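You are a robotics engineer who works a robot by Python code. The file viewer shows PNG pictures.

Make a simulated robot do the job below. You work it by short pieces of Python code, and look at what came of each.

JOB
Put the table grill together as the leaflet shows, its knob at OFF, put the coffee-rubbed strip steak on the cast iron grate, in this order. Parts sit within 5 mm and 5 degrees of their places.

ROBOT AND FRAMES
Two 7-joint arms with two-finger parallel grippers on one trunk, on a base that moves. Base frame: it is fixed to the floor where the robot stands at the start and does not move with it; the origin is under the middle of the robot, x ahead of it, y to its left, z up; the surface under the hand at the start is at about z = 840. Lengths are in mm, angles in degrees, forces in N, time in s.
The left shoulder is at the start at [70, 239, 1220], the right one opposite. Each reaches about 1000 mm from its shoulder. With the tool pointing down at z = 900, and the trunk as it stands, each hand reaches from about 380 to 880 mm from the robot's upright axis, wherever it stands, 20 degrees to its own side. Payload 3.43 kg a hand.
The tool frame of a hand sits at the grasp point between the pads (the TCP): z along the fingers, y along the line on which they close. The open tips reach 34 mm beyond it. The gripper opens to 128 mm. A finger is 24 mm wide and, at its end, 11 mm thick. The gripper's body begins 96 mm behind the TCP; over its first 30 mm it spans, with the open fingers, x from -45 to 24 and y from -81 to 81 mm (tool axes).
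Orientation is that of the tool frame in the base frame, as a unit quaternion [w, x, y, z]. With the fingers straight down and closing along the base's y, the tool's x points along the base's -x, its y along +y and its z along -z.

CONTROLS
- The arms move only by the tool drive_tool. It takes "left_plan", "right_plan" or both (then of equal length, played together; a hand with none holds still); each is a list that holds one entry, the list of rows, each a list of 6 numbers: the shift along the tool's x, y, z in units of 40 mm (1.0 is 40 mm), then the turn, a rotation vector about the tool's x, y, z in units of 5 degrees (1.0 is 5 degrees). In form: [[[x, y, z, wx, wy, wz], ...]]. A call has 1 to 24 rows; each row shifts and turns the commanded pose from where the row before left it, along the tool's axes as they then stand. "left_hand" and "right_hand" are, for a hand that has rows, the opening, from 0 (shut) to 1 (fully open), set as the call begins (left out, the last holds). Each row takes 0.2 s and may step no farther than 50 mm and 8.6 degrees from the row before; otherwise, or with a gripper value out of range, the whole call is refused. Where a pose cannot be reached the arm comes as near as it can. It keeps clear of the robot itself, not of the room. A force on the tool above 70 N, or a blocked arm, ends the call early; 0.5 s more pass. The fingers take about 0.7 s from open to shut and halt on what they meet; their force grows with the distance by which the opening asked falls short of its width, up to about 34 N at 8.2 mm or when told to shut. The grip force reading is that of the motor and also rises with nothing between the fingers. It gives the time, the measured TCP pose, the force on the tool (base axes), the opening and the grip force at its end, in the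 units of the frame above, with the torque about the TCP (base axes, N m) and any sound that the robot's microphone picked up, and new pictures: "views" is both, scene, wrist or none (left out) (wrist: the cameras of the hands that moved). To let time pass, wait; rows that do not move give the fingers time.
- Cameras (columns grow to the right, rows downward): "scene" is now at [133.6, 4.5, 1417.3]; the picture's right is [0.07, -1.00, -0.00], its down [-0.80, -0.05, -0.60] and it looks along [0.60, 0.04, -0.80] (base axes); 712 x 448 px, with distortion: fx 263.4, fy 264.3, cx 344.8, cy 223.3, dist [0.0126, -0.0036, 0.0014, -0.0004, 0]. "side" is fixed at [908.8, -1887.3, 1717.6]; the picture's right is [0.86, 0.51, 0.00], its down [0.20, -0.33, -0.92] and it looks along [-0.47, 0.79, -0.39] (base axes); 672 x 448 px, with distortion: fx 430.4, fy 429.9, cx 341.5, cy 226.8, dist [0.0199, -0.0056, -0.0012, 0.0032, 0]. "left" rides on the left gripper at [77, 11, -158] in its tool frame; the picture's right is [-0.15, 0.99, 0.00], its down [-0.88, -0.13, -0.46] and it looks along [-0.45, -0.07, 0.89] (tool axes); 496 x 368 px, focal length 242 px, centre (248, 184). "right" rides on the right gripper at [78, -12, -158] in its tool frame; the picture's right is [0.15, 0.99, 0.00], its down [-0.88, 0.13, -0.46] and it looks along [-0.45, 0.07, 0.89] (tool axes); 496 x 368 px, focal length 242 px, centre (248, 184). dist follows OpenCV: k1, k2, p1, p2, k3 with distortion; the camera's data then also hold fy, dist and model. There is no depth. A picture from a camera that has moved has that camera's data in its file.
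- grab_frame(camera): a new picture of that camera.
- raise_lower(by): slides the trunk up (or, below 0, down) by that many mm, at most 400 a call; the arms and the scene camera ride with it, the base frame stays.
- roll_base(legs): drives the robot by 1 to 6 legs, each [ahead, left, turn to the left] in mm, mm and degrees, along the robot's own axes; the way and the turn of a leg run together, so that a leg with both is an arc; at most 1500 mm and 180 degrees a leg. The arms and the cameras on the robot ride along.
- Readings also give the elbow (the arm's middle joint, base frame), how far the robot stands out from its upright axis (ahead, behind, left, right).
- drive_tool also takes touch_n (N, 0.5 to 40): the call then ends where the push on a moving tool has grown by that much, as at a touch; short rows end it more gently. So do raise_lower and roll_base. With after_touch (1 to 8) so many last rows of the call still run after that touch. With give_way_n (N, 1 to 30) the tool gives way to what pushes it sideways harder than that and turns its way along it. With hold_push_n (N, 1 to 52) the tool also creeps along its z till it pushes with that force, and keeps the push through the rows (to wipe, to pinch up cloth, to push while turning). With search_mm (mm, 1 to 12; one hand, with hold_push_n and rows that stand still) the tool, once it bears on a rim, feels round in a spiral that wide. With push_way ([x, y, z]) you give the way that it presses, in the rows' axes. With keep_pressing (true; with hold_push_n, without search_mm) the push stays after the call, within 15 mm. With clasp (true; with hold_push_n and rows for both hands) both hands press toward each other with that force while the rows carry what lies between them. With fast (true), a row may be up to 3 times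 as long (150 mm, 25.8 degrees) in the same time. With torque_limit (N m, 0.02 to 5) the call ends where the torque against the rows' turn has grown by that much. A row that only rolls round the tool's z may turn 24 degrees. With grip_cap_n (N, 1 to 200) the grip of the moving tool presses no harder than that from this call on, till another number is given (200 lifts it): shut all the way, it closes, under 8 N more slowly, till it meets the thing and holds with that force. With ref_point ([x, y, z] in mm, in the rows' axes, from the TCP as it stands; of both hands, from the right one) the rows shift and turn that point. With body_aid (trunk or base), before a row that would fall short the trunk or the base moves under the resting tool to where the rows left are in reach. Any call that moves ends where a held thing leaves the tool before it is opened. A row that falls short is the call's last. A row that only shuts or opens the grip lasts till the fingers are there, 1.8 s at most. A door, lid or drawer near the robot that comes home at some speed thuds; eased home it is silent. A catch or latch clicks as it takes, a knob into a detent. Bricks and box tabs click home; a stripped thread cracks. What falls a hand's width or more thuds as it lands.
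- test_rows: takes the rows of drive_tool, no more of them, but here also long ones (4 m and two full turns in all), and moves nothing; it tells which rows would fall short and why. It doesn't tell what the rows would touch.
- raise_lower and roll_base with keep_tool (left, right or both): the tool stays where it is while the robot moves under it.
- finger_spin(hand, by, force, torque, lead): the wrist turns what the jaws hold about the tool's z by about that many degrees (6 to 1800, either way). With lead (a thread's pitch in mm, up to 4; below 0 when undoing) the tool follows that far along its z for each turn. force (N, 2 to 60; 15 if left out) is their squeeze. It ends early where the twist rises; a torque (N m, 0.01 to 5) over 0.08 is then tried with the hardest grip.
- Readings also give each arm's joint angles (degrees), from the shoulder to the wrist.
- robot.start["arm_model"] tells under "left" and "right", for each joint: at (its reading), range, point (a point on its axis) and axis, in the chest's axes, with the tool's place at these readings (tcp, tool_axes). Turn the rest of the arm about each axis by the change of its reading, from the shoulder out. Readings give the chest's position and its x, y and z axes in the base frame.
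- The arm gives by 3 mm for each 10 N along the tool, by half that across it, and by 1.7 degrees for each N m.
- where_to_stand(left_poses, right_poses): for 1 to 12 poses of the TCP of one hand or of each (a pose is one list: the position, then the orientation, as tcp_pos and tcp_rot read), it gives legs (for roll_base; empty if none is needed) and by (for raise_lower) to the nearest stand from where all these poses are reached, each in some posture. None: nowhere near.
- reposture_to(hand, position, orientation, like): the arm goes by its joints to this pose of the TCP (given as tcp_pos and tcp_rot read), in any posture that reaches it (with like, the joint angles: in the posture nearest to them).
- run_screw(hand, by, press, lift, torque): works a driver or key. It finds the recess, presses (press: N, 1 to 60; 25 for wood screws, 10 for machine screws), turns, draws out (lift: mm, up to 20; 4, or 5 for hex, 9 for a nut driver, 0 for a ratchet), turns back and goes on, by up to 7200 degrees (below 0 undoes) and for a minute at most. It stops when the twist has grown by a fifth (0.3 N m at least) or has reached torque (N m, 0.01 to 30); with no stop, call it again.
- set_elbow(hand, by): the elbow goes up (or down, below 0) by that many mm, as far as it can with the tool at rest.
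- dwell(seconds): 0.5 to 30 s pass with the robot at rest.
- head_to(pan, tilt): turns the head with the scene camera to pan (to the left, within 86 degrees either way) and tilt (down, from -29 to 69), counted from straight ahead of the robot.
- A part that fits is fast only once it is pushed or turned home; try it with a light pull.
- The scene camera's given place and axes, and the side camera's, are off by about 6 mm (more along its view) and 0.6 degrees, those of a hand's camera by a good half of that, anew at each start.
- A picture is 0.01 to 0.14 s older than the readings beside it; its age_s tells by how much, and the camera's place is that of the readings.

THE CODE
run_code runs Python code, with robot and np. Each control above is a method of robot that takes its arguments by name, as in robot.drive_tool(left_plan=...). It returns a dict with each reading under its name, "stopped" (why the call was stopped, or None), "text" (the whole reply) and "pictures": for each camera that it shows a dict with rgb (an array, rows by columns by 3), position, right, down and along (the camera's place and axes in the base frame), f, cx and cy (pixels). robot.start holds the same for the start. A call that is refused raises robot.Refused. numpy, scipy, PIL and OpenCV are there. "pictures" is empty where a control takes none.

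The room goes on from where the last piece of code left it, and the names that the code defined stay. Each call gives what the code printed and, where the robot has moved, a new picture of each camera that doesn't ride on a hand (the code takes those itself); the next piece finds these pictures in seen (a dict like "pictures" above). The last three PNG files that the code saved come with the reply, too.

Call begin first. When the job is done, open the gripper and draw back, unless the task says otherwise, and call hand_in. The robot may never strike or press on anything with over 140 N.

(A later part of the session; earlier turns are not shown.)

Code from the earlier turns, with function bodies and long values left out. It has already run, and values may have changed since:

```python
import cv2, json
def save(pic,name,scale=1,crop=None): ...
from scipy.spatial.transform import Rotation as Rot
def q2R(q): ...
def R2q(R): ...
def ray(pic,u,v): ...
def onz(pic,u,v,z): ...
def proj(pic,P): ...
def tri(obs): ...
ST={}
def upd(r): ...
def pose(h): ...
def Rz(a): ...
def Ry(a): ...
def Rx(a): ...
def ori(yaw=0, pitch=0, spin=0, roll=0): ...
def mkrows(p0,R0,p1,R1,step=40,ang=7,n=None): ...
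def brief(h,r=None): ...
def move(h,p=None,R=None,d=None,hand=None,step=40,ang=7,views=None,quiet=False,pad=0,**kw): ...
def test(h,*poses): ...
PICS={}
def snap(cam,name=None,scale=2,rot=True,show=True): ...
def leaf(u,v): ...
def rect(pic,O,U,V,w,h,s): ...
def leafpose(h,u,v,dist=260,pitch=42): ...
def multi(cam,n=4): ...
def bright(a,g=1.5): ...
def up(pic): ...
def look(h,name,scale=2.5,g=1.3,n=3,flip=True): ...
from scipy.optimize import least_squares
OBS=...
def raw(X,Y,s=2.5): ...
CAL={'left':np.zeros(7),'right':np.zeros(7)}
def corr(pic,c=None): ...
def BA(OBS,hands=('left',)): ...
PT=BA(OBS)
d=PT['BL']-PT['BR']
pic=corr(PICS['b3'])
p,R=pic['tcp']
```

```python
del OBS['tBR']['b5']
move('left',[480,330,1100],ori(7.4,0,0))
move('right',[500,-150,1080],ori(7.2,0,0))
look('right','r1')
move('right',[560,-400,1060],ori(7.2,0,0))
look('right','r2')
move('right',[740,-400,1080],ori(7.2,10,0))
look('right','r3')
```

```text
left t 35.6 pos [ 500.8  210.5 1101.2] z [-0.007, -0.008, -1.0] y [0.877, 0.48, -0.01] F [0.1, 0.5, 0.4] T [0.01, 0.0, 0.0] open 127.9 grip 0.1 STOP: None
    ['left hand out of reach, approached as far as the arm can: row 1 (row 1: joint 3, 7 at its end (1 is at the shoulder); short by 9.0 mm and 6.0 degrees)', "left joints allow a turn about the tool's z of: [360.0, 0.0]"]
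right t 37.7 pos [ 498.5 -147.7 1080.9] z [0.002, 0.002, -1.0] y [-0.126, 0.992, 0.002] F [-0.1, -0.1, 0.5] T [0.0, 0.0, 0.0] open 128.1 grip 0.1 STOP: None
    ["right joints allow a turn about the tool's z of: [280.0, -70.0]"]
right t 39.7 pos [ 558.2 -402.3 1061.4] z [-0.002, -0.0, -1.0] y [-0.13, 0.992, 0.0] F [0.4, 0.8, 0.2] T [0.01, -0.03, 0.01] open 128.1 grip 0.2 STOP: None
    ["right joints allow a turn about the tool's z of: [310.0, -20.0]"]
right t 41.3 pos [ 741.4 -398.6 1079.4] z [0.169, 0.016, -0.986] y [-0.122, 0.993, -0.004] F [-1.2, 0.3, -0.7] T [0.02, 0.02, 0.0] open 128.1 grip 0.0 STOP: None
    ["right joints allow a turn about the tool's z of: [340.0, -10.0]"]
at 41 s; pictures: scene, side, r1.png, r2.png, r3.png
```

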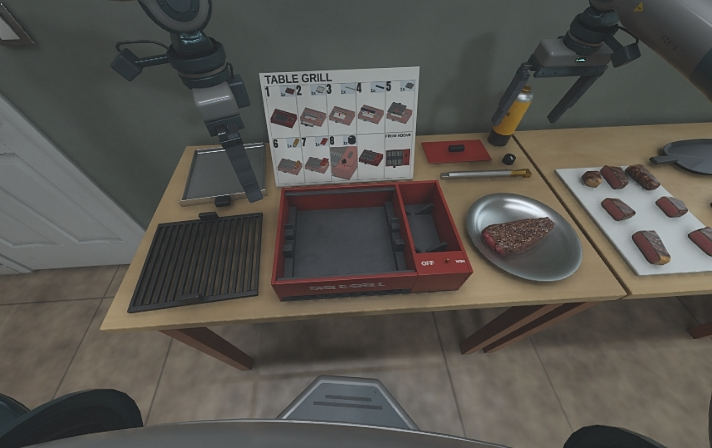

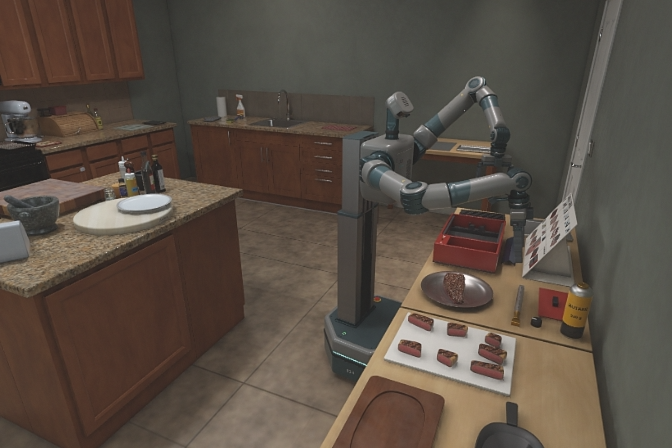

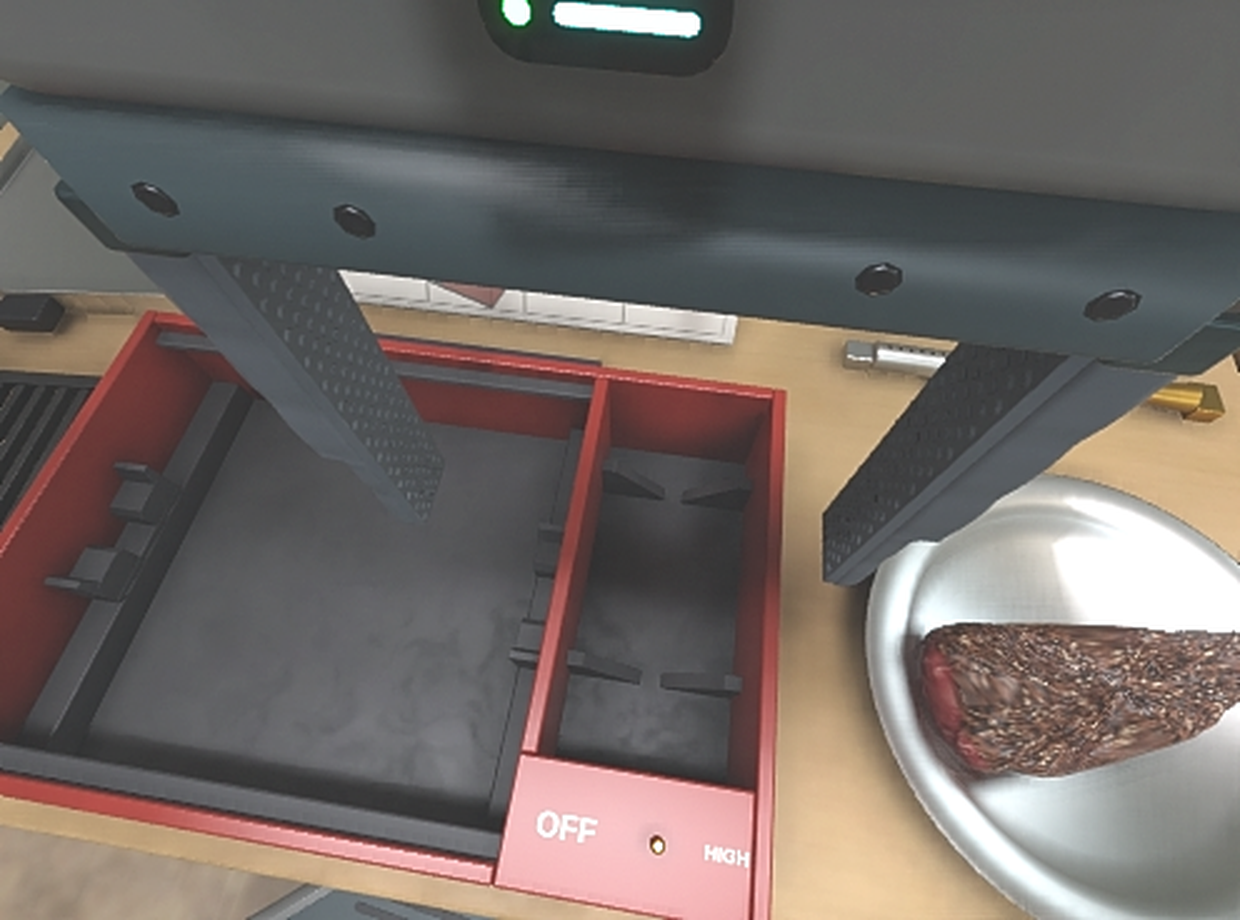

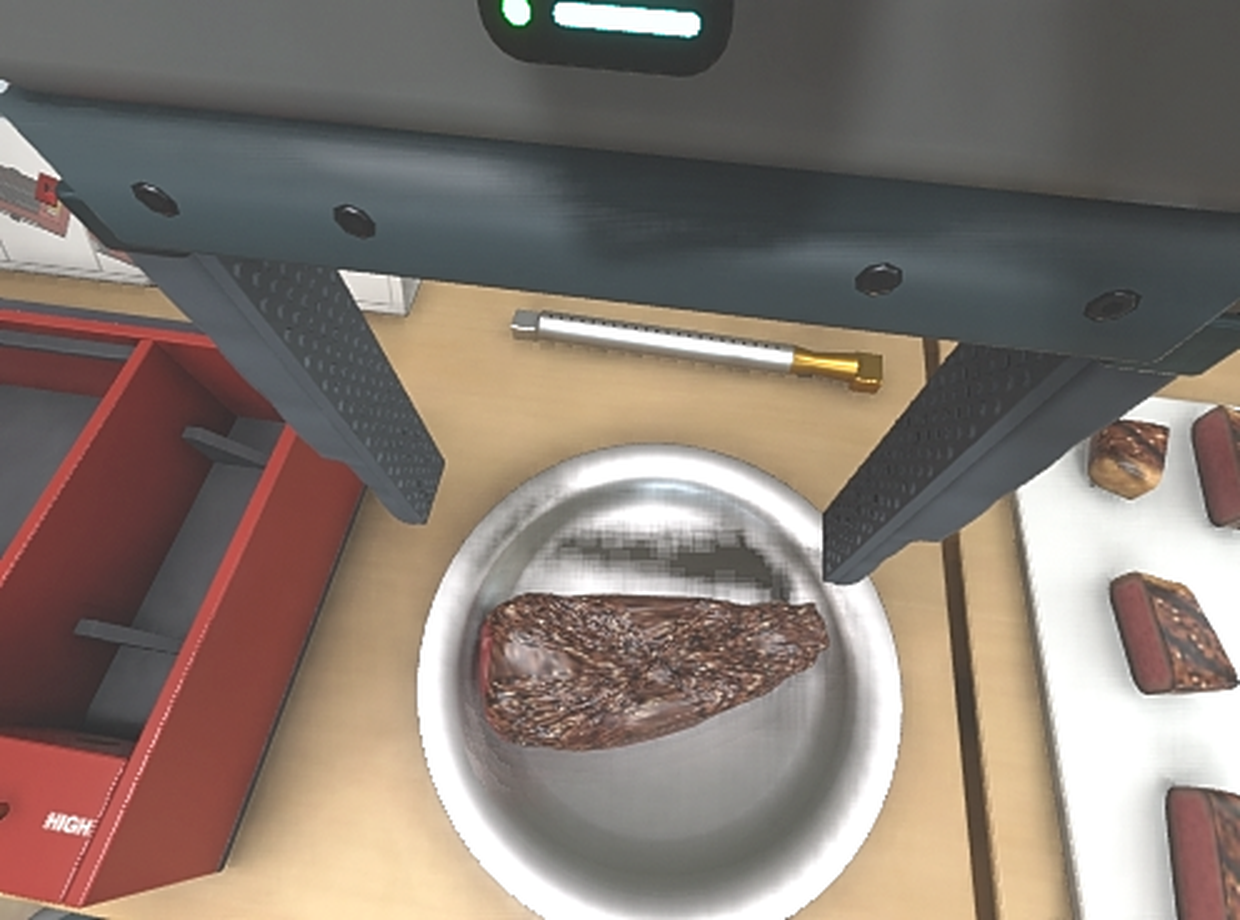

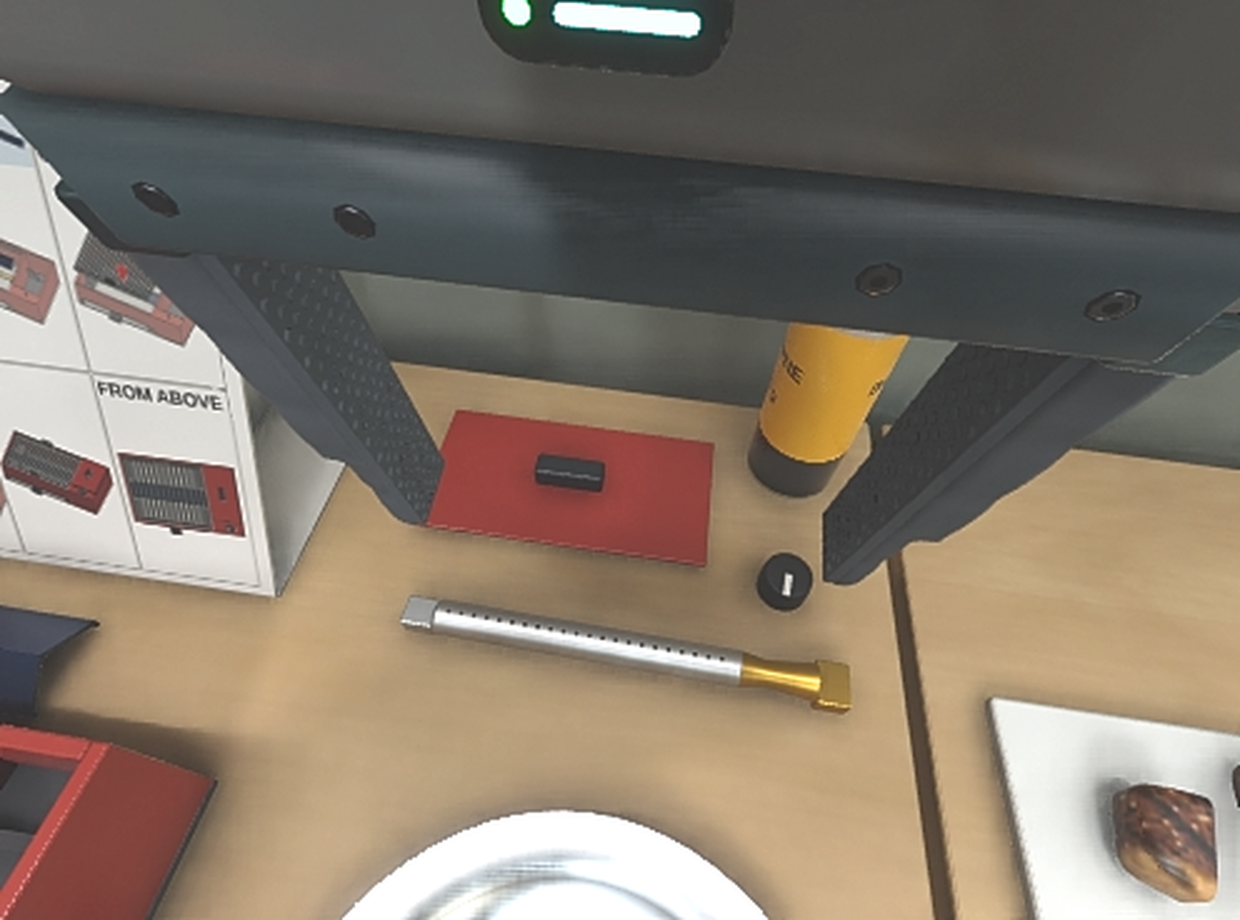

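```python
print(ST['left_joint angles'],ST['left_elbow'])
move('left',[500,260,1100],ori(7.4,0,180))
move('left',[500,300,1100],ori(7.4,0,90))
move('left',[500,350,1100],ori(7.4,0,0))
print(ST['left_joint angles'],ST['left_elbow'])
move('right',[720,-380,1080],ori(7.2,0,-90))
look('right','r4')
move('right',[530,-110,1080],ori(7.2,0,-90))
look('right','r5')
move('right',[520,-120,1080],ori(7.2,0,-179))
look('right','r6')
```

```text
[145.0, 29.1, -146.4, 119.9, -51.5, 54.2, 172.3] [313.2, 432.1, 1521.2]
left t 45.1 pos [ 500.1  259.1 1100.5] z [-0.0, 0.002, -1.0] y [0.13, -0.992, -0.002] F [0.8, 0.6, -0.3] T [0.03, -0.02, 0.01] open 127.9 grip 0.1 STOP: None
    ["left joints allow a turn about the tool's z of: [250.0, -110.0]"]
left t 48.2 pos [ 500.   300.8 1098.3] z [0.003, 0.0, -1.0] y [-0.992, -0.13, -0.003] F [-0.7, 0.0, -0.9] T [0.02, -0.01, 0.01] open 127.9 grip 0.1 STOP: None
    ["left joints allow a turn about the tool's z of: [150.0, -200.0]"]
left t 51.4 pos [ 501.6  350.4 1099.7] z [-0.002, -0.004, -1.0] y [-0.13, 0.992, -0.004] F [0.4, -0.5, 0.6] T [0.0, -0.01, -0.01] open 127.9 grip 0.1 STOP: None
    ["left joints allow a turn about the tool's z of: [50.0, -300.0]"]
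[116.6, 62.7, -104.2, 118.3, -75.1, 92.6, -118.1] [274.4, 606.9, 1314.2]
right t 55.3 pos [ 718.7 -382.7 1080.6] z [-0.0, 0.003, -1.0] y [0.992, 0.123, 0.0] F [-0.2, -1.4, -0.3] T [0.03, 0.02, 0.01] open 128.1 grip 0.1 STOP: None
    ["right joints allow a turn about the tool's z of: [240.0, -100.0]"]
right t 57.9 pos [ 528.6 -112.5 1080.1] z [0.0, 0.0, -1.0] y [0.992, 0.128, 0.0] F [0.3, -0.2, -0.2] T [0.0, -0.02, 0.0] open 128.1 grip 0.0 STOP: None
    ["right joints allow a turn about the tool's z of: [190.0, -150.0]"]
right t 61.1 pos [ 522.6 -116.7 1081.6] z [-0.006, -0.002, -1.0] y [0.142, -0.99, 0.002] F [0.4, -0.3, 0.4] T [-0.03, -0.02, 0.0] open 128.1 grip 0.1 STOP: None
    ["right joints allow a turn about the tool's z of: [100.0, -240.0]"]
at 61 s; pictures: scene, side, r4.png, r5.png, r6.png
```

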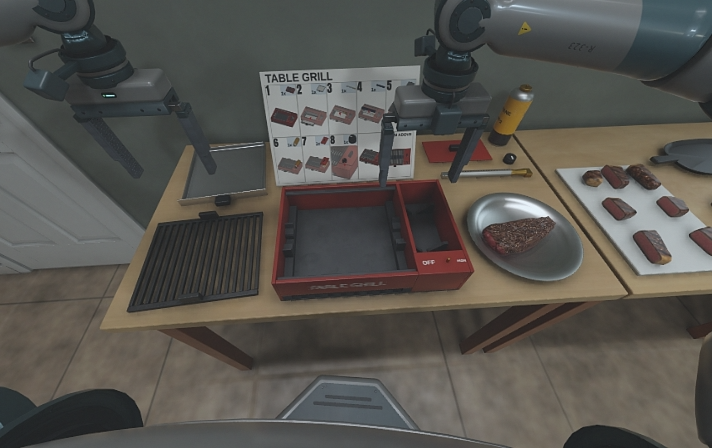

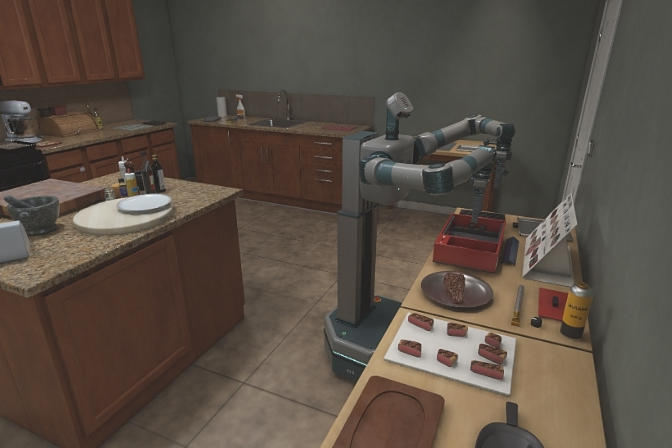

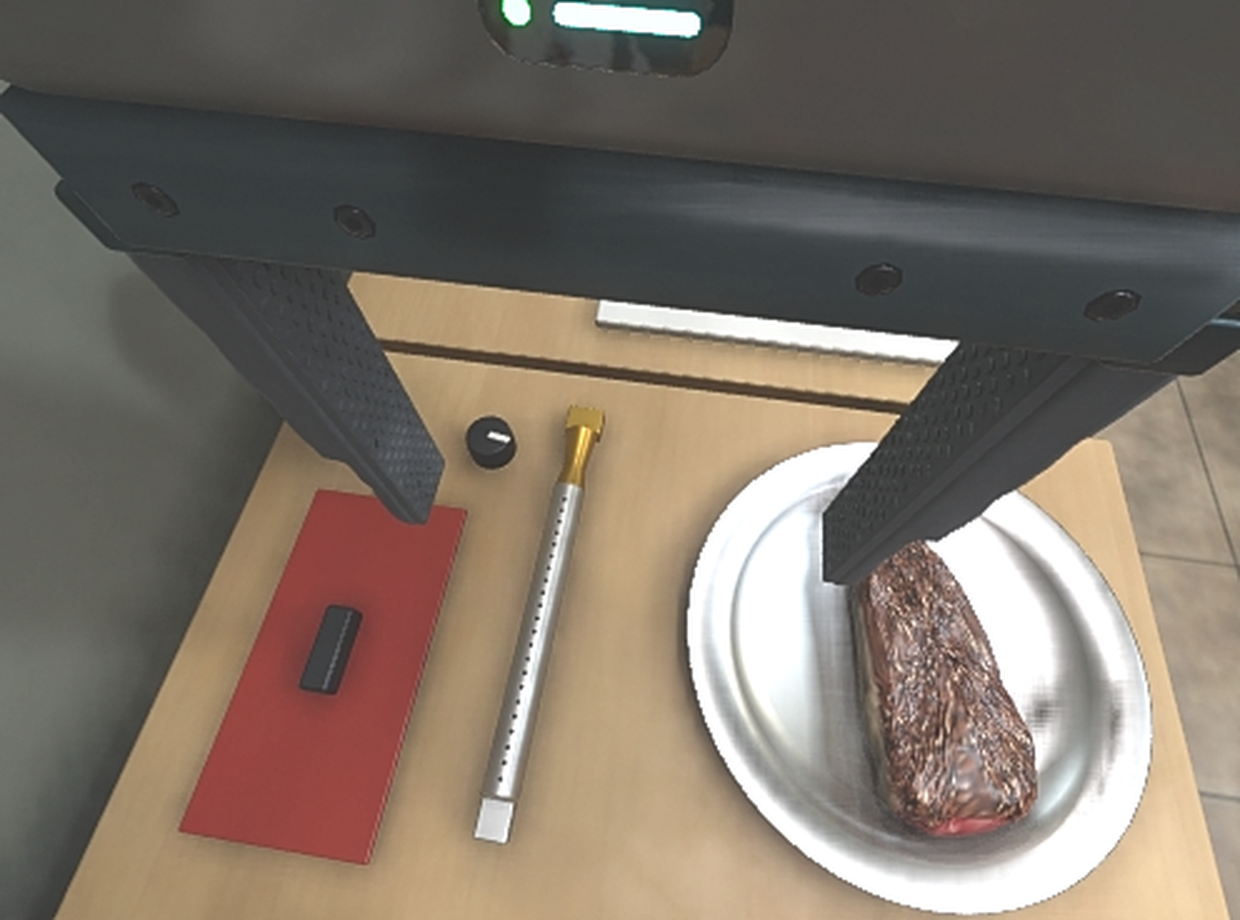

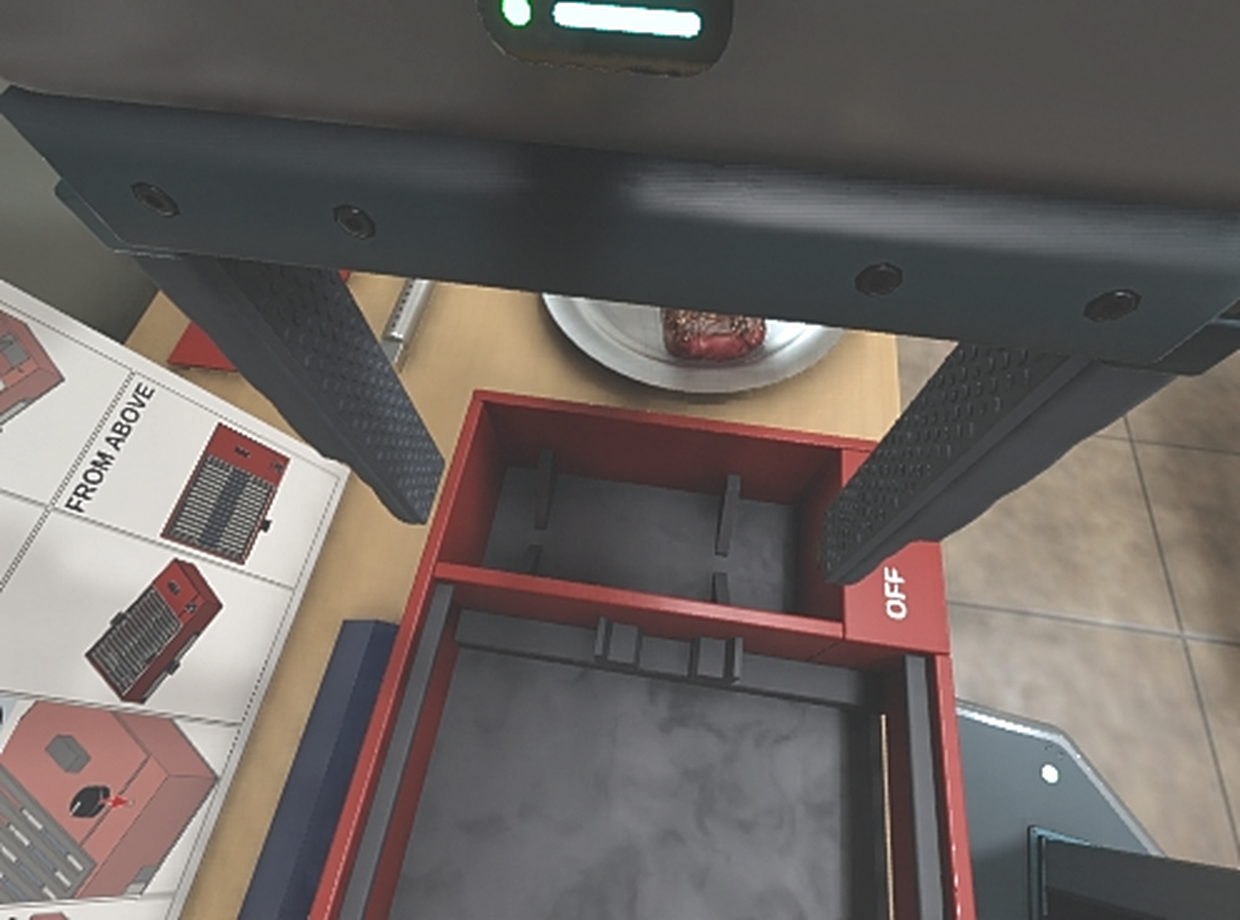

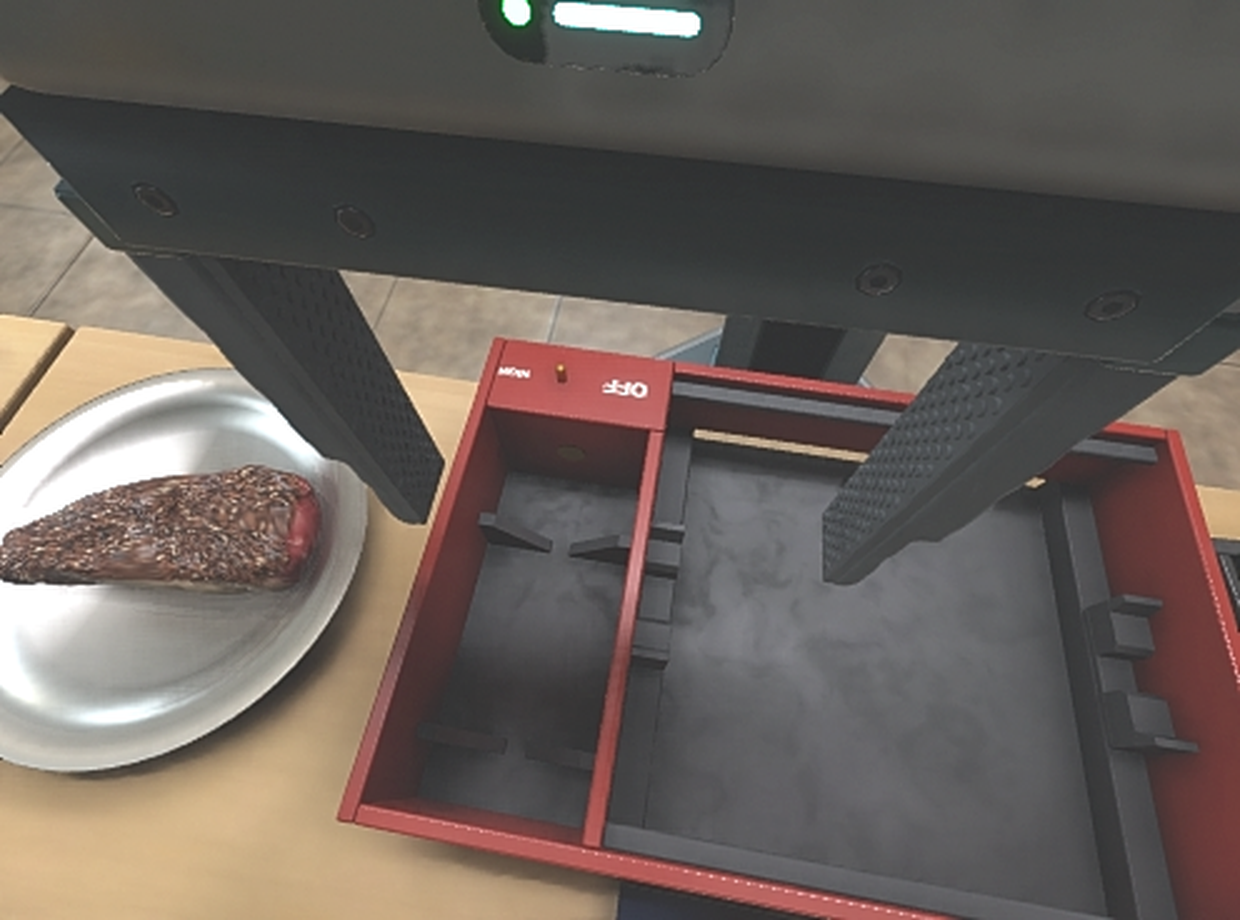

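```python
OBS['BL'].update(r1=(147,311))
OBS['BR'].update(r1=(786,391),r5=(474,391),r6=(338,820))
OBS['FL'].update(r6=(1180,431))
OBS['FR']=dict(b3=(1067,685),r6=(495,338),r2=(82,907))
OBS['div'].update(r1=(522,752),r5=(844,637),r6=(665,431))
OBS['panFL']=dict(b3=(857,718),r1=(495,884),r5=(949,654),r6=(674,361),b5=(402,376))
OBS['stem'].update(r1=(658,846),r6=(560,367))
OBS['tBR'].update(r3=(100,624),r5=(344,620))
OBS['lfBR']=dict(b2=(1001,512),r1=(734,345),r2=(407,316),r3=(276,597),r5=(350,467))
OBS['lidBL']=dict(r3=(457,410),r4=(179,830),r5=(166,363))
OBS['lidFR']=dict(r3=(706,565),r4=(467,509))
OBS['lidBR']=dict(r3=(714,443),r4=(317,490))
OBS['lidFL']=dict(r4=(369,864),b2=(1056,412))
OBS['divB']=dict(b2=(1032,716),b5=(390,816),b3=(741,322),r1=(596,379),r5=(435,576),r6=(600,847),b4=(886,827))
TIPS={'left':('b3',[(435,568),(435,504),(808,516),(789,460)]),'right':('r1',[(426,523),(445,461),(824,581),(823,514)])}
def BA(OBS,hands=('left','right')):
    names=list(OBS)
    X0=[tri([(corr(PICS[k]),*raw(*v)) for k,v in OBS[n].items()])[0] for n in names]
    nh=len(hands)
    def res(x):
        cs={h:x[7*i:7*i+7] for i,h in enumerate(hands)}; w,hy,tz=x[7*nh:7*nh+3]; X=x[7*nh+3:].reshape(-1,3); r=[]
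        cp={}
        for n,P in zip(names,X):
            for k,v in OBS[n].items():
                if k not in cp: cp[k]=corr(PICS[k],cs.get(PICS[k]['h']))
                r+=list((proj(cp[k],P)[0]-raw(*v))/0.6)
        for h in hands:
            k,uv=TIPS[h];p,R=PICS[k]['tcp']
            for t,v in zip(([w,hy,tz],[-w,hy,tz],[w,-hy,tz],[-w,-hy,tz]),uv): r+=list((proj(cp[k],p+R@t)[0]-raw(*v))/0.6)
        r+=[(w-12)/1,(hy-64)/0.5,(tz-34)/1]
        for h in hands: r+=list(cs[h]/[3,3,3,.4,.4,.4,0.3])
        return np.array(r)
    s=least_squares(res,np.concatenate([CAL[h] for h in hands]+[[12,64,34]]+X0),loss='soft_l1')
    r=res(s.x); print('tips',s.x[7*nh:7*nh+3],r[-7*nh-19:-7*nh-3]*.6)
    for i,h in enumerate(hands): CAL[h]=s.x[7*i:7*i+7]; print(h,np.round(CAL[h],2).tolist())
    out={};j=0
    for n,P in zip(names,s.x[7*nh+3:].reshape(-1,3)):
        m=len(OBS[n]); print(n,P,np.round(np.hypot(r[j:j+2*m:2],r[j+1:j+2*m:2])*.6,1).tolist()); j+=2*m; out[n]=P
    return out
PT=BA(OBS)
for a,b,o in(('BL','FL',0),('BR','FR',0),('BL','BR',90),('FL','FR',90)):
    d=PT[a]-PT[b];print(np.degrees(np.arctan2(d[1],d[0]))-o,np.linalg.norm(d))
```

```text
tips [11.5 64.5 33.7] [ 0.4  0.2  0.7 -0.3  1.6 -0.1  1.   0.6  0.6 -0.1  0.4 -0.2  0.9  0.   0.5  0.2]
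left [2.74, 2.52, -7.64, 0.65, -0.47, -0.19, -0.05]
right [2.58, -0.08, 6.26, -0.15, -0.16, -0.18, 0.2]
FL [339.1 157.  937.2] [0.4, 0.7, 0.8, 0.5]
BL [595.1 189.5 937.9] [1.4, 0.2, 0.8, 1.4, 0.5, 0.5]
BR [ 645.9 -206.5  935.6] [0.3, 1.2, 0.1, 0.7, 1.0]
div [ 423.3 -123.2  937.2] [0.5, 0.8, 0.3, 0.5, 0.3]
tBL [666.7 200.5 842.8] [0.3, 0.5, 0.2, 0.4, 0.4]
tFL [610.8 193.6 842.7] [0.4, 0.4, 1.1, 0.3, 0.3]
tRL [639.5 196.6 863.2] [0.2, 1.2, 0.7, 0.7, 0.4]
tBR [703.  -74.1 840.1] [0.4, 0.4, 0.9, 0.8, 0.3]
lfBL [690.2 245.6 845.4] [0.0, 0.0]
gBR [585.2 259.8 846.1] [0.3, 1.3, 0.0, 1.2, 0.4, 0.6]
gBL [531.8 530.4 845. ] [0.1, 0.1]
gFL [297.3 482.4 850.4] [0.2, 0.3]
gFR [351.7 210.9 843.6] [0.1, 0.1]
trL [600.7 502.1 863.6] [1.1, 1.1, 1.2]
trR [656.7 265.5 862. ] [0.5, 0.8]
stem [ 406.  -188.9  949.4] [0.2, 0.3, 0.6, 1.1]
FR [ 389.4 -239.9  936.6] [0.9, 0.2, 0.6]
panFL [ 374.7 -129.3  936.6] [0.4, 0.3, 0.4, 0.5, 0.4]
lfBR [ 747.4 -172.   843.1] [0.5, 0.3, 0.9, 0.6, 1.1]
lidBL [ 927.4 -215.8  844.6] [0.4, 0.9, 1.0]
lidFR [ 844.9 -434.8  849.4] [0.3, 0.3]
lidBR [ 953.  -421.3  845.7] [0.5, 0.5]
lidFL [ 819.7 -229.7  844.1] [0.4, 0.7]
divB [623.2 -97.5 936.7] [0.7, 0.3, 0.1, 0.6, 0.2, 1.3, 0.5]
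7.23135651494019 258.11188607144874
7.433743654347076 258.6633414967702
7.304977540836262 399.1917824527263
7.226203520563217 400.099067877186
at 61 s; pictures: none, as the robot has not moved
```

```python
YAW=7.28
GO=np.array([339.0,157.0,0]); GA=Rz(YAW)[:,0]; GB=-Rz(YAW)[:,1]
def G(a,b,z): return GO+a*GA+b*GB+np.array([0,0,z])
def toG(P): P=np.array(P)-GO; return np.array([P@GA,P@GB,P[2]])
def T(name,**o):
    X,e=tri([(corr(PICS[k]),*raw(*v)) for k,v in o.items()]); print(name,'G',toG(X),'base',X,e); return X
def Z(k,X,Y,z): return toG(onz(corr(PICS[k]),*raw(X,Y),z))
def ortho(k,a0,a1,b0,b1,z,s=4,g=1.5,grid=20,name=None):
    pic=corr(PICS[k]) if isinstance(k,str) else k
    pic=dict(pic); 
    if 'dist' not in pic: pic['cx']-=.5; pic['cy']-=.5
    im=bright(rect(pic,G(a1,b0,z),GB,-GA,b1-b0,a1-a0,s),g).copy()
    if grid:
        ov=im.copy()
        for a in range(int(np.ceil(a0/grid))*grid,int(a1)+1,grid):
            y=int(round((a1-a)*s)); cv2.line(ov,(0,y),(im.shape[1],y),(0,255,255),1); cv2.putText(im,str(a),(2,y-2),0,.45,(255,255,0),1);cv2.putText(ov,str(a),(2,y-2),0,.45,(255,255,0),1)
        for b in range(int(np.ceil(b0/grid))*grid,int(b1)+1,grid):
            x=int(round((b-b0)*s)); cv2.line(ov,(x,0),(x,im.shape[0]),(0,255,255),1); cv2.putText(im,str(b),(x+2,12),0,.45,(255,255,0),1);cv2.putText(ov,str(b),(x+2,12),0,.45,(255,255,0),1)
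        im=cv2.addWeighted(im,.7,ov,.3,0)
    if name: save(im,name+'.png')
    return im
for n,P in PT.items(): print(n,toG(P))
T('Lbackfin wall',b1=(339,665),r1=(116,462),r6=(1199,751))
T('Lbackblock front wall',b1=(346,719),r1=(110,509),r6=(1168,700))
T('Lbackblock front inner',b1=(385,713),r1=(143,513),r6=(1125,697))
T('Lfrontblock back wall',b1=(343,776),r1=(85,548),r6=(1158,651))
T('Lfrontblock back inner',b1=(383,771),r1=(118,553),r6=(1117,648))
T('Lfrontfin front wall',b1=(328,840),r1=(45,585),r6=(1161,598))
T('front ledge left inner',b3=(291,772),r6=(1156,463),b5=(821,359))
T('back ledge left inner',b2=(415,836),b5=(946,710),r1=(157,346))
T('V front right top',r1=(741,690),r6=(479,514),b1=(1100,706),b5=(261,559))
T('V front right bottom',r1=(661,686),r6=(552,541),b1=(987,720),b5=(347,566))
T('V back right bottom',r1=(681,502),b1=(912,522),b5=(335,755))
T('socket',r6=(571,453),b1=(1066,822),r2=(100,741))
ortho('b1',-10,270,-10,410,890,3,name='a')
ortho('r6',-10,270,-10,410,937,3,name='b')
```

```text
FL [  0.1   0.  937.2]
BL [258.2   0.3 937.9]
BR [258.3 399.4 935.6]
div [ 48.1 288.7 937.2]
tBL [330.6  -1.7 842.8]
tFL [274.3  -1.9 842.7]
tRL [303.1  -1.2 863.2]
tBR [331.8 275.3 840.1]
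lfBL [359.6 -43.4 845.4]
gBR [257.2 -70.7 846.1]
gBL [ 238.5 -345.9  845. ]
gFL [  -0.1 -328.   850.4]
gFR [ 19.5 -51.9 843.6]
trL [ 303.3 -309.2  863.6]
trR [328.9 -67.3 862. ]
stem [ 22.7 351.6 949.4]
FR [ -0.3 400.1 936.6]
panFL [ -0.8 288.5 936.6]
lfBR [363.4 378.1 843.1]
lidBL [536.5 444.3 844.6]
lidFR [426.9 651.1 849.4]
lidBR [535.8 651.4 845.7]
lidFL [427.8 444.5 844.1]
divB [249.7 288.4 936.7]
Lbackfin wall G [167.    5.8 905. ] base [505.4 172.4 905. ] [0.5, 0.5, 1.0]
Lbackblock front wall G [141.9   5.4 892.2] base [480.4 169.7 892.2] [0.9, 0.4, 0.5]
Lbackblock front inner G [142.9  23.6 888.2] base [483.8 151.7 888.2] [0.5, 0.5, 1.0]
Lfrontblock back wall G [116.4   5.5 893.3] base [455.1 166.3 893.3] [0.5, 0.5, 0.1]
Lfrontblock back inner G [116.7  23.3 889.3] base [457.7 148.7 889.3] [0.2, 0.8, 0.8]
Lfrontfin front wall G [ 90.6   5.4 904.2] base [429.5 163.1 904.2] [1.1, 0.2, 1.0]
front ledge left inner G [ 15.9   7.5 925.7] base [355.7 151.5 925.7] [0.4, 0.7, 0.8]
back ledge left inner G [241.1   5.5 924. ] base [578.9 182.1 924. ] [0.4, 0.2, 0.4]
V front right top G [ 94.6 392.4 885.6] base [ 482.6 -220.3  885.6] [1.3, 2.1, 1.2, 1.0]
V front right bottom G [ 94.7 350.3 852.7] base [ 477.3 -178.5  852.7] [0.7, 1.5, 0.6, 0.5]
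V back right bottom G [214.8 349.3 854. ] base [ 596.3 -162.2  854. ] [0.3, 0.5, 0.4]
socket G [ 49.3 344.6 895.1] base [ 431.5 -178.6  895.1] [0.5, 1.1, 1.0]
at 61 s; pictures: a.png, b.png
```

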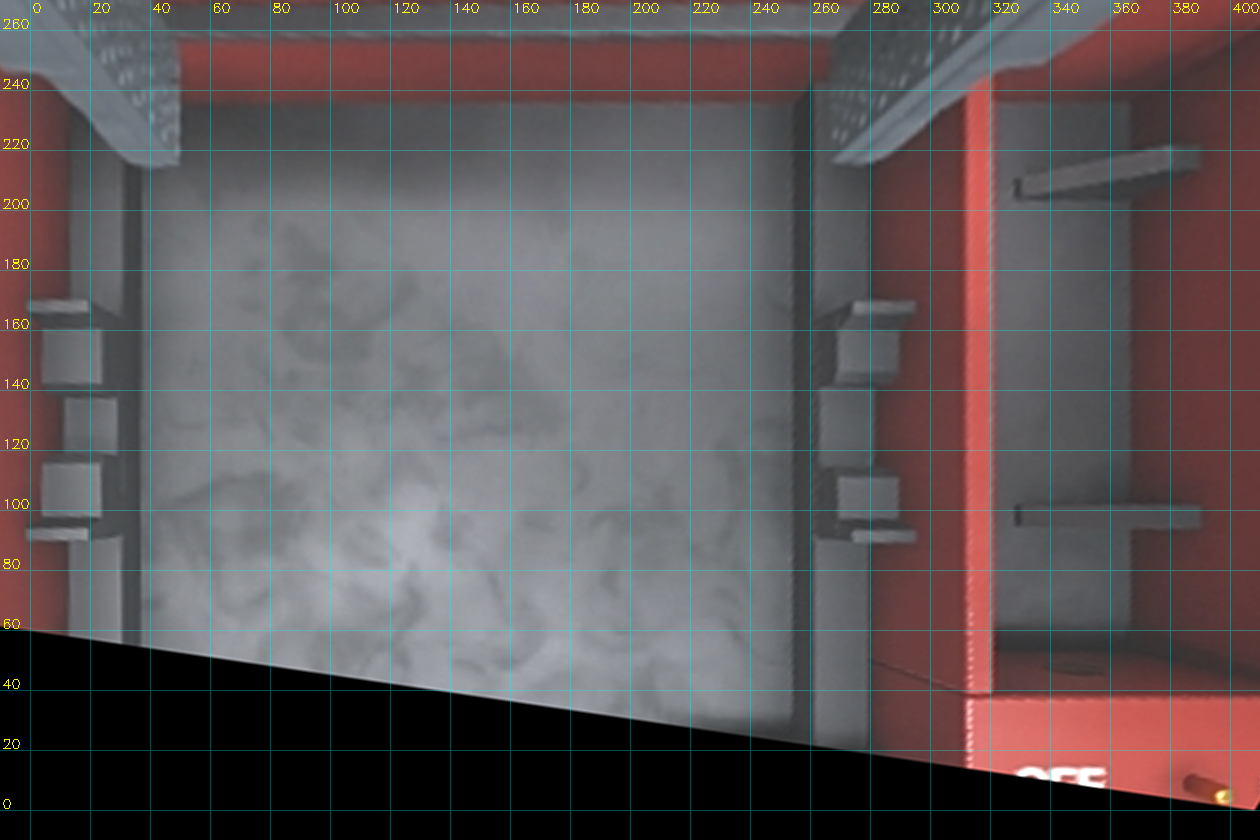

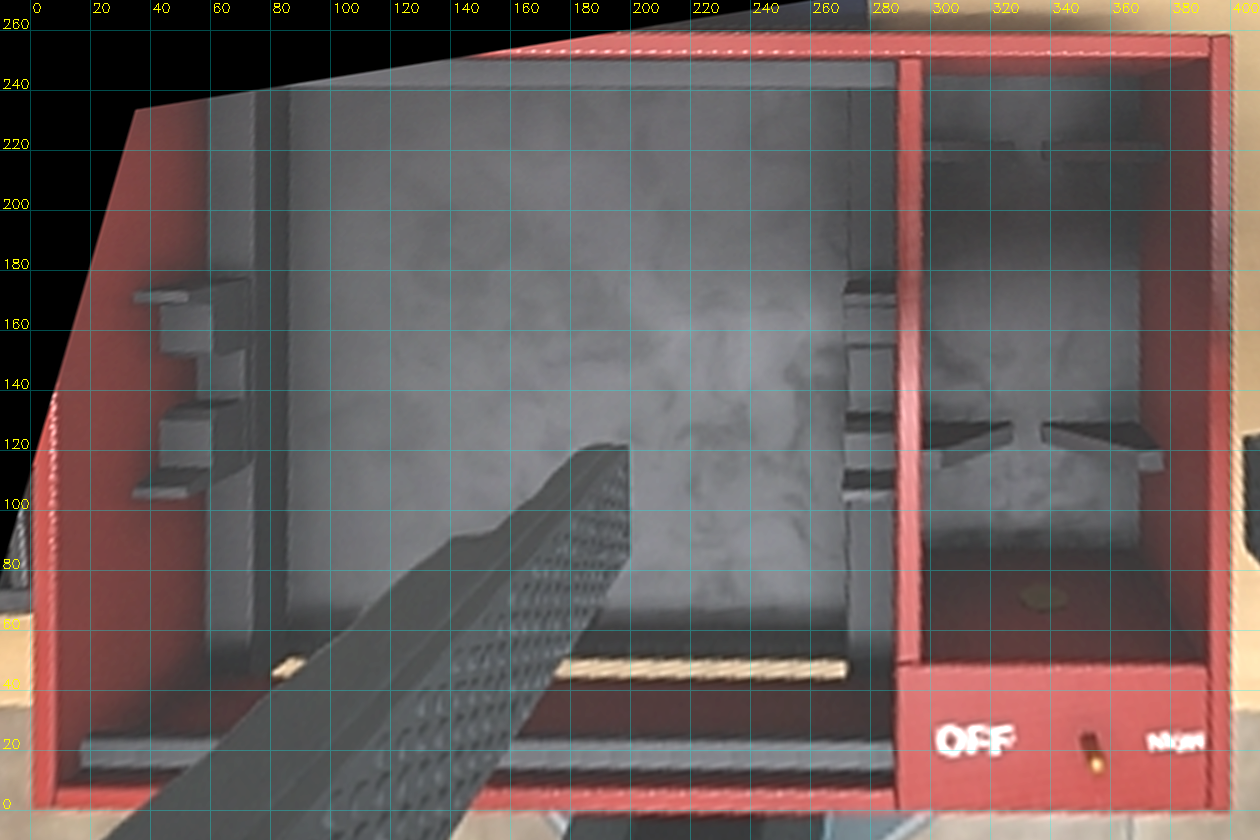

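```python
T('handle FL top',t1=(703,822),t2=(751,695),g1=(661,517))
T('handle FR top',t1=(784,796),t2=(803,638),g1=(728,501))
T('handle BR top',t1=(766,738),t2=(766,602),g1=(712,464))
a=ortho('t1',260,580,-360,-40,860,3.5,g=1.1,name='a')
b=np.hstack([ortho(k,260,350,-240,-130,858,5,g=1.3,grid=10) for k in('t1','t2','g1')]);save(b,'b.png')
save(np.vstack([cv2.resize(bright(up(PICS['g1']))[170:230,170:330],None,fx=8,fy=8,interpolation=cv2.INTER_CUBIC),cv2.resize(bright(up(PICS['b1']))[170:230,0:160],None,fx=8,fy=8,interpolation=cv2.INTER_CUBIC)]),'c.png')
```

```text
handle FL top G [ 287.7 -205.9  866.2] base [598.3 397.7 866.2] [0.7, 0.9, 0.6]
handle FR top G [ 291.8 -168.8  866.4] base [607.1 361.4 866.4] [0.6, 0.6, 0.8]
handle BR top G [ 315.2 -171.4  865.8] base [630.  366.9 865.8] [0.7, 0.6, 0.4]
at 61 s; pictures: a.png, b.png, c.png
```

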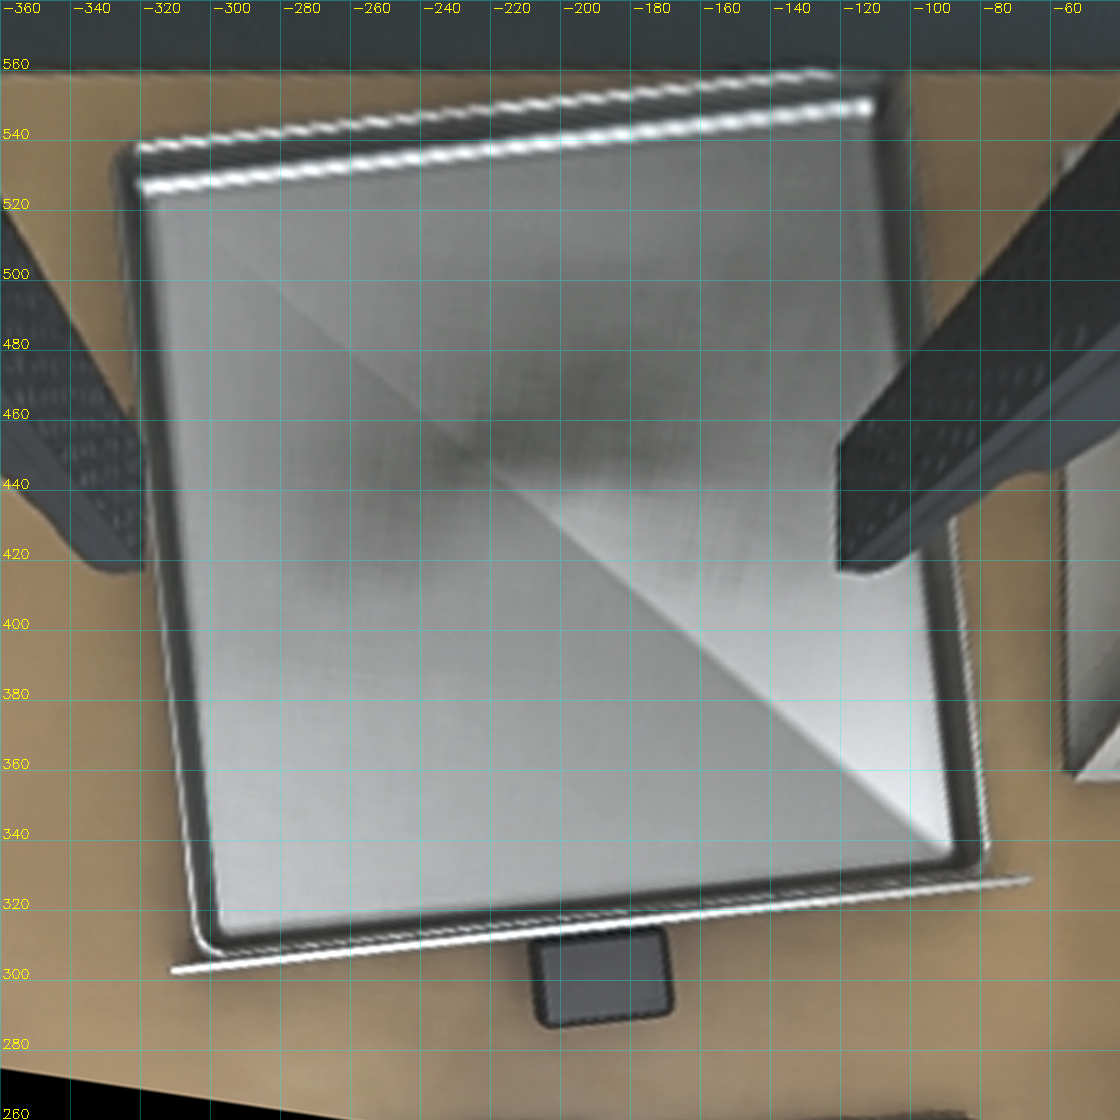

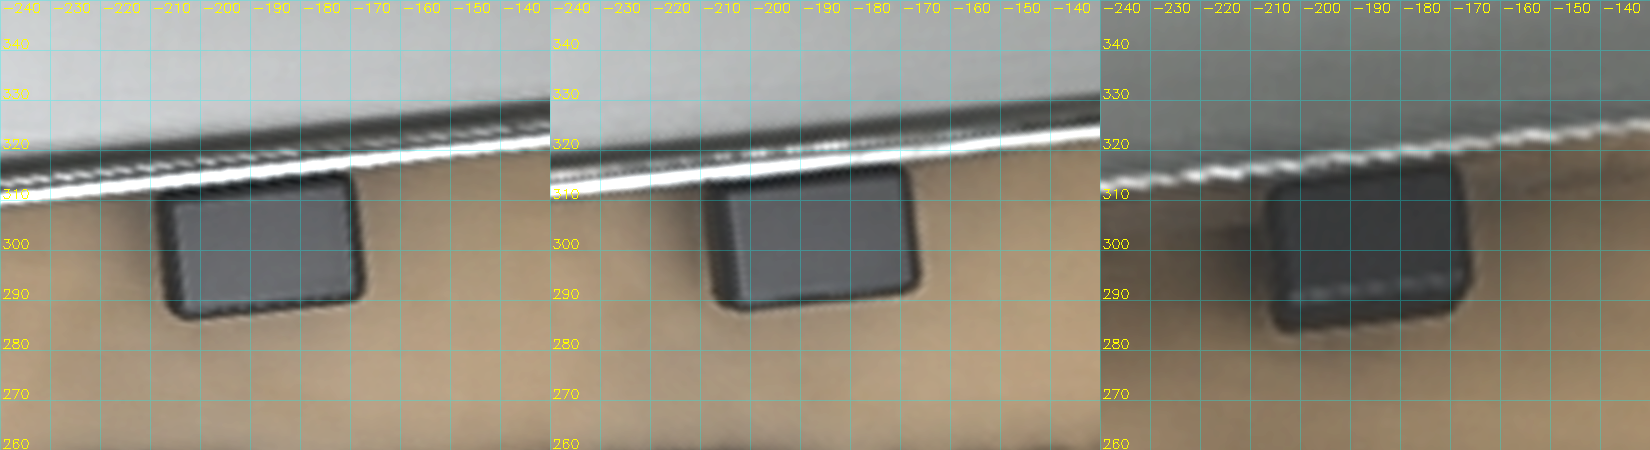

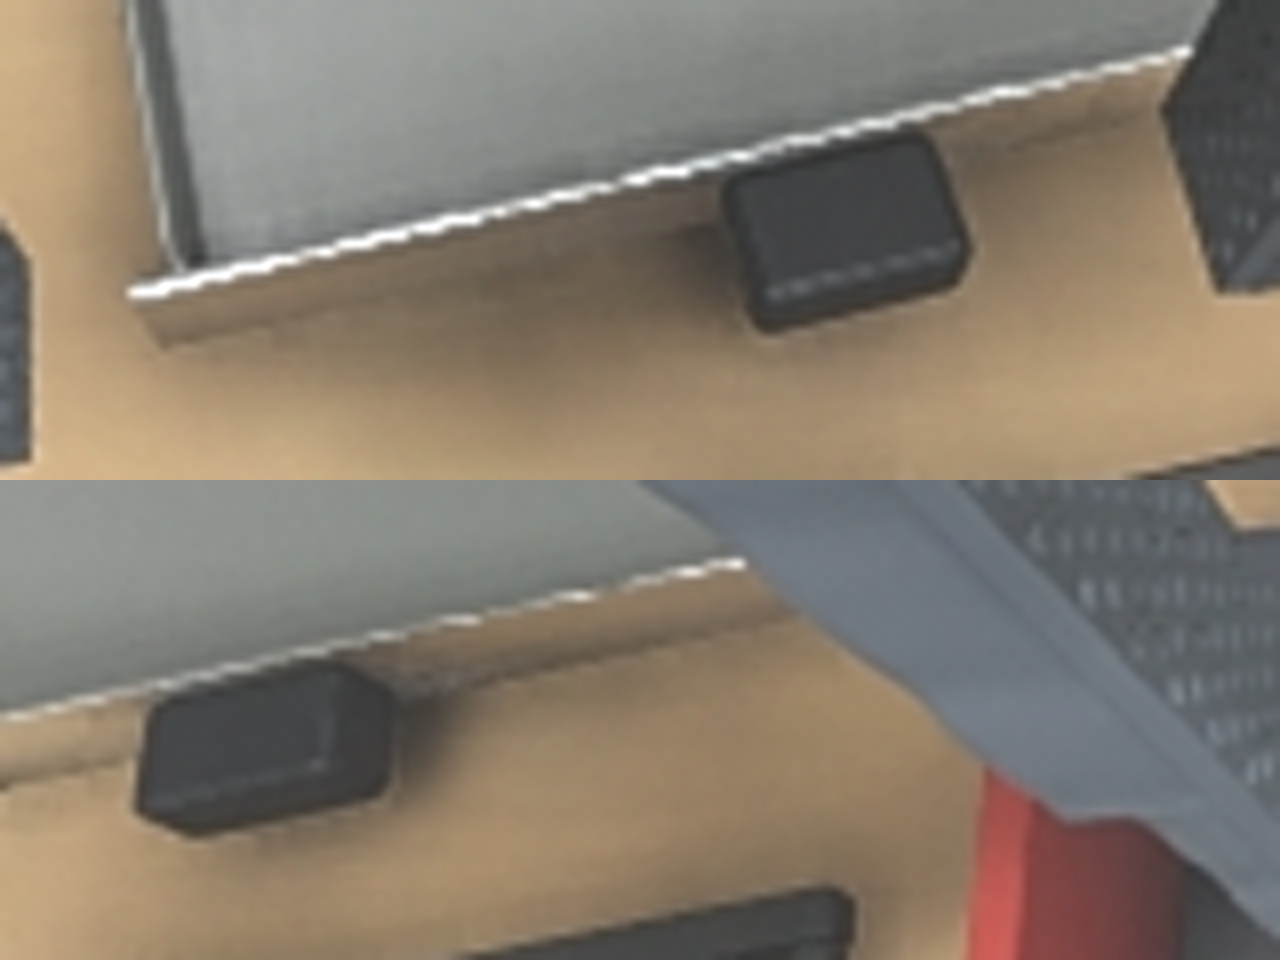

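```python
def fine(h,p=None,R=None,tol=0.7,atol=0.25,it=3,**kw):
    p0,R0=pose(h)
    p=p0 if p is None else np.array(p,float); R=R0 if R is None else R
    r=None
    for i in range(it):
        r=move(h,p,R,quiet=True,**kw)
        if r['stopped']: return r
        p1,R1=pose(h)
        if np.linalg.norm(p1-p)<tol and np.degrees(Rot.from_matrix(R1.T@R).magnitude())<atol: break
    bg(h,r); return r
def bg(h,r=None):
    p,R=pose(h); F=np.array(ST[h+'_wrist_force']);Tq=np.array(ST[h+'_wrist_torque'])
    f=lambda v:np.round([v@GA,v@GB,v[2]],3).tolist()
    print(h,'t',ST['time'],'G',toG(p),'z',f(R[:,2]),'y',f(R[:,1]),'F',np.round(f(F),1).tolist(),'T',np.round(f(Tq),2).tolist(),'open',ST[h+'_opening'],'grip',ST[h+'_grip_force'],'STOP:',ST.get('stopped'))
    if r is not None:
        extra=[l for l in r['text'].split('\n') if not any(l.startswith(s) for s in('left_','right_','time','trunk','robot x','stands','chest','head','left joints','right joints'))]
        if extra: print('   ',extra)
brief=bg
def grip(h,mm,**kw):
    r=upd(robot.drive_tool(**{h+'_plan':[[[0]*6]*2],h+'_hand':float(np.clip(mm/128,0,1))},**kw)); bg(h,r); return r
def dwell(s=1,h=None):
    r=upd(robot.dwell(seconds=s))
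    for hh in ([h] if h else ['left','right']): bg(hh,r)
    return r
move('right',[500,-300,1100],ori(YAW,0,-90))
move('right',[480,-380,1100],ori(YAW,0,-30))
TY=YAW+5.98
Rt=ori(TY,0,90)
move('left',G(304.8,-187.1,1000),Rt,hand=56/128)
fine('left',G(304.8,-187.1,915),Rt)
look('left','t3')
ortho('t3',240,380,-260,-110,862,6,g=1.3,grid=10,name='a');
```

```text
right t 64.2 G [ 100.5  475.6 1098.2] z [0.013, -0.003, -1.0] y [1.0, -0.003, 0.013] F [0.8, -0.6, 0.7] T [0.01, 0.02, -0.02] open 128.1 grip 0.0 STOP: None
right t 66.6 G [  72.5  549.6 1102. ] z [-0.005, -0.004, -1.0] y [0.502, -0.865, 0.001] F [0.8, 0.9, 1.1] T [0.01, 0.03, 0.01] open 128.1 grip 0.0 STOP: None
left t 70.0 G [ 304.2 -187.9  999.9] z [0.001, -0.001, -1.0] y [-0.995, 0.101, -0.002] F [0.1, 0.5, 0.8] T [0.03, 0.02, 0.03] open 56.3 grip 0.1 STOP: None
left t 72.4 G [ 305.2 -186.8  915.4] z [0.003, 0.006, -1.0] y [-0.995, 0.098, -0.002] F [-0.6, 0.4, -0.1] T [-0.03, 0.01, -0.02] open 56.3 grip 0.0 STOP: None
at 72 s; pictures: scene, side, t3.png, a.png
```

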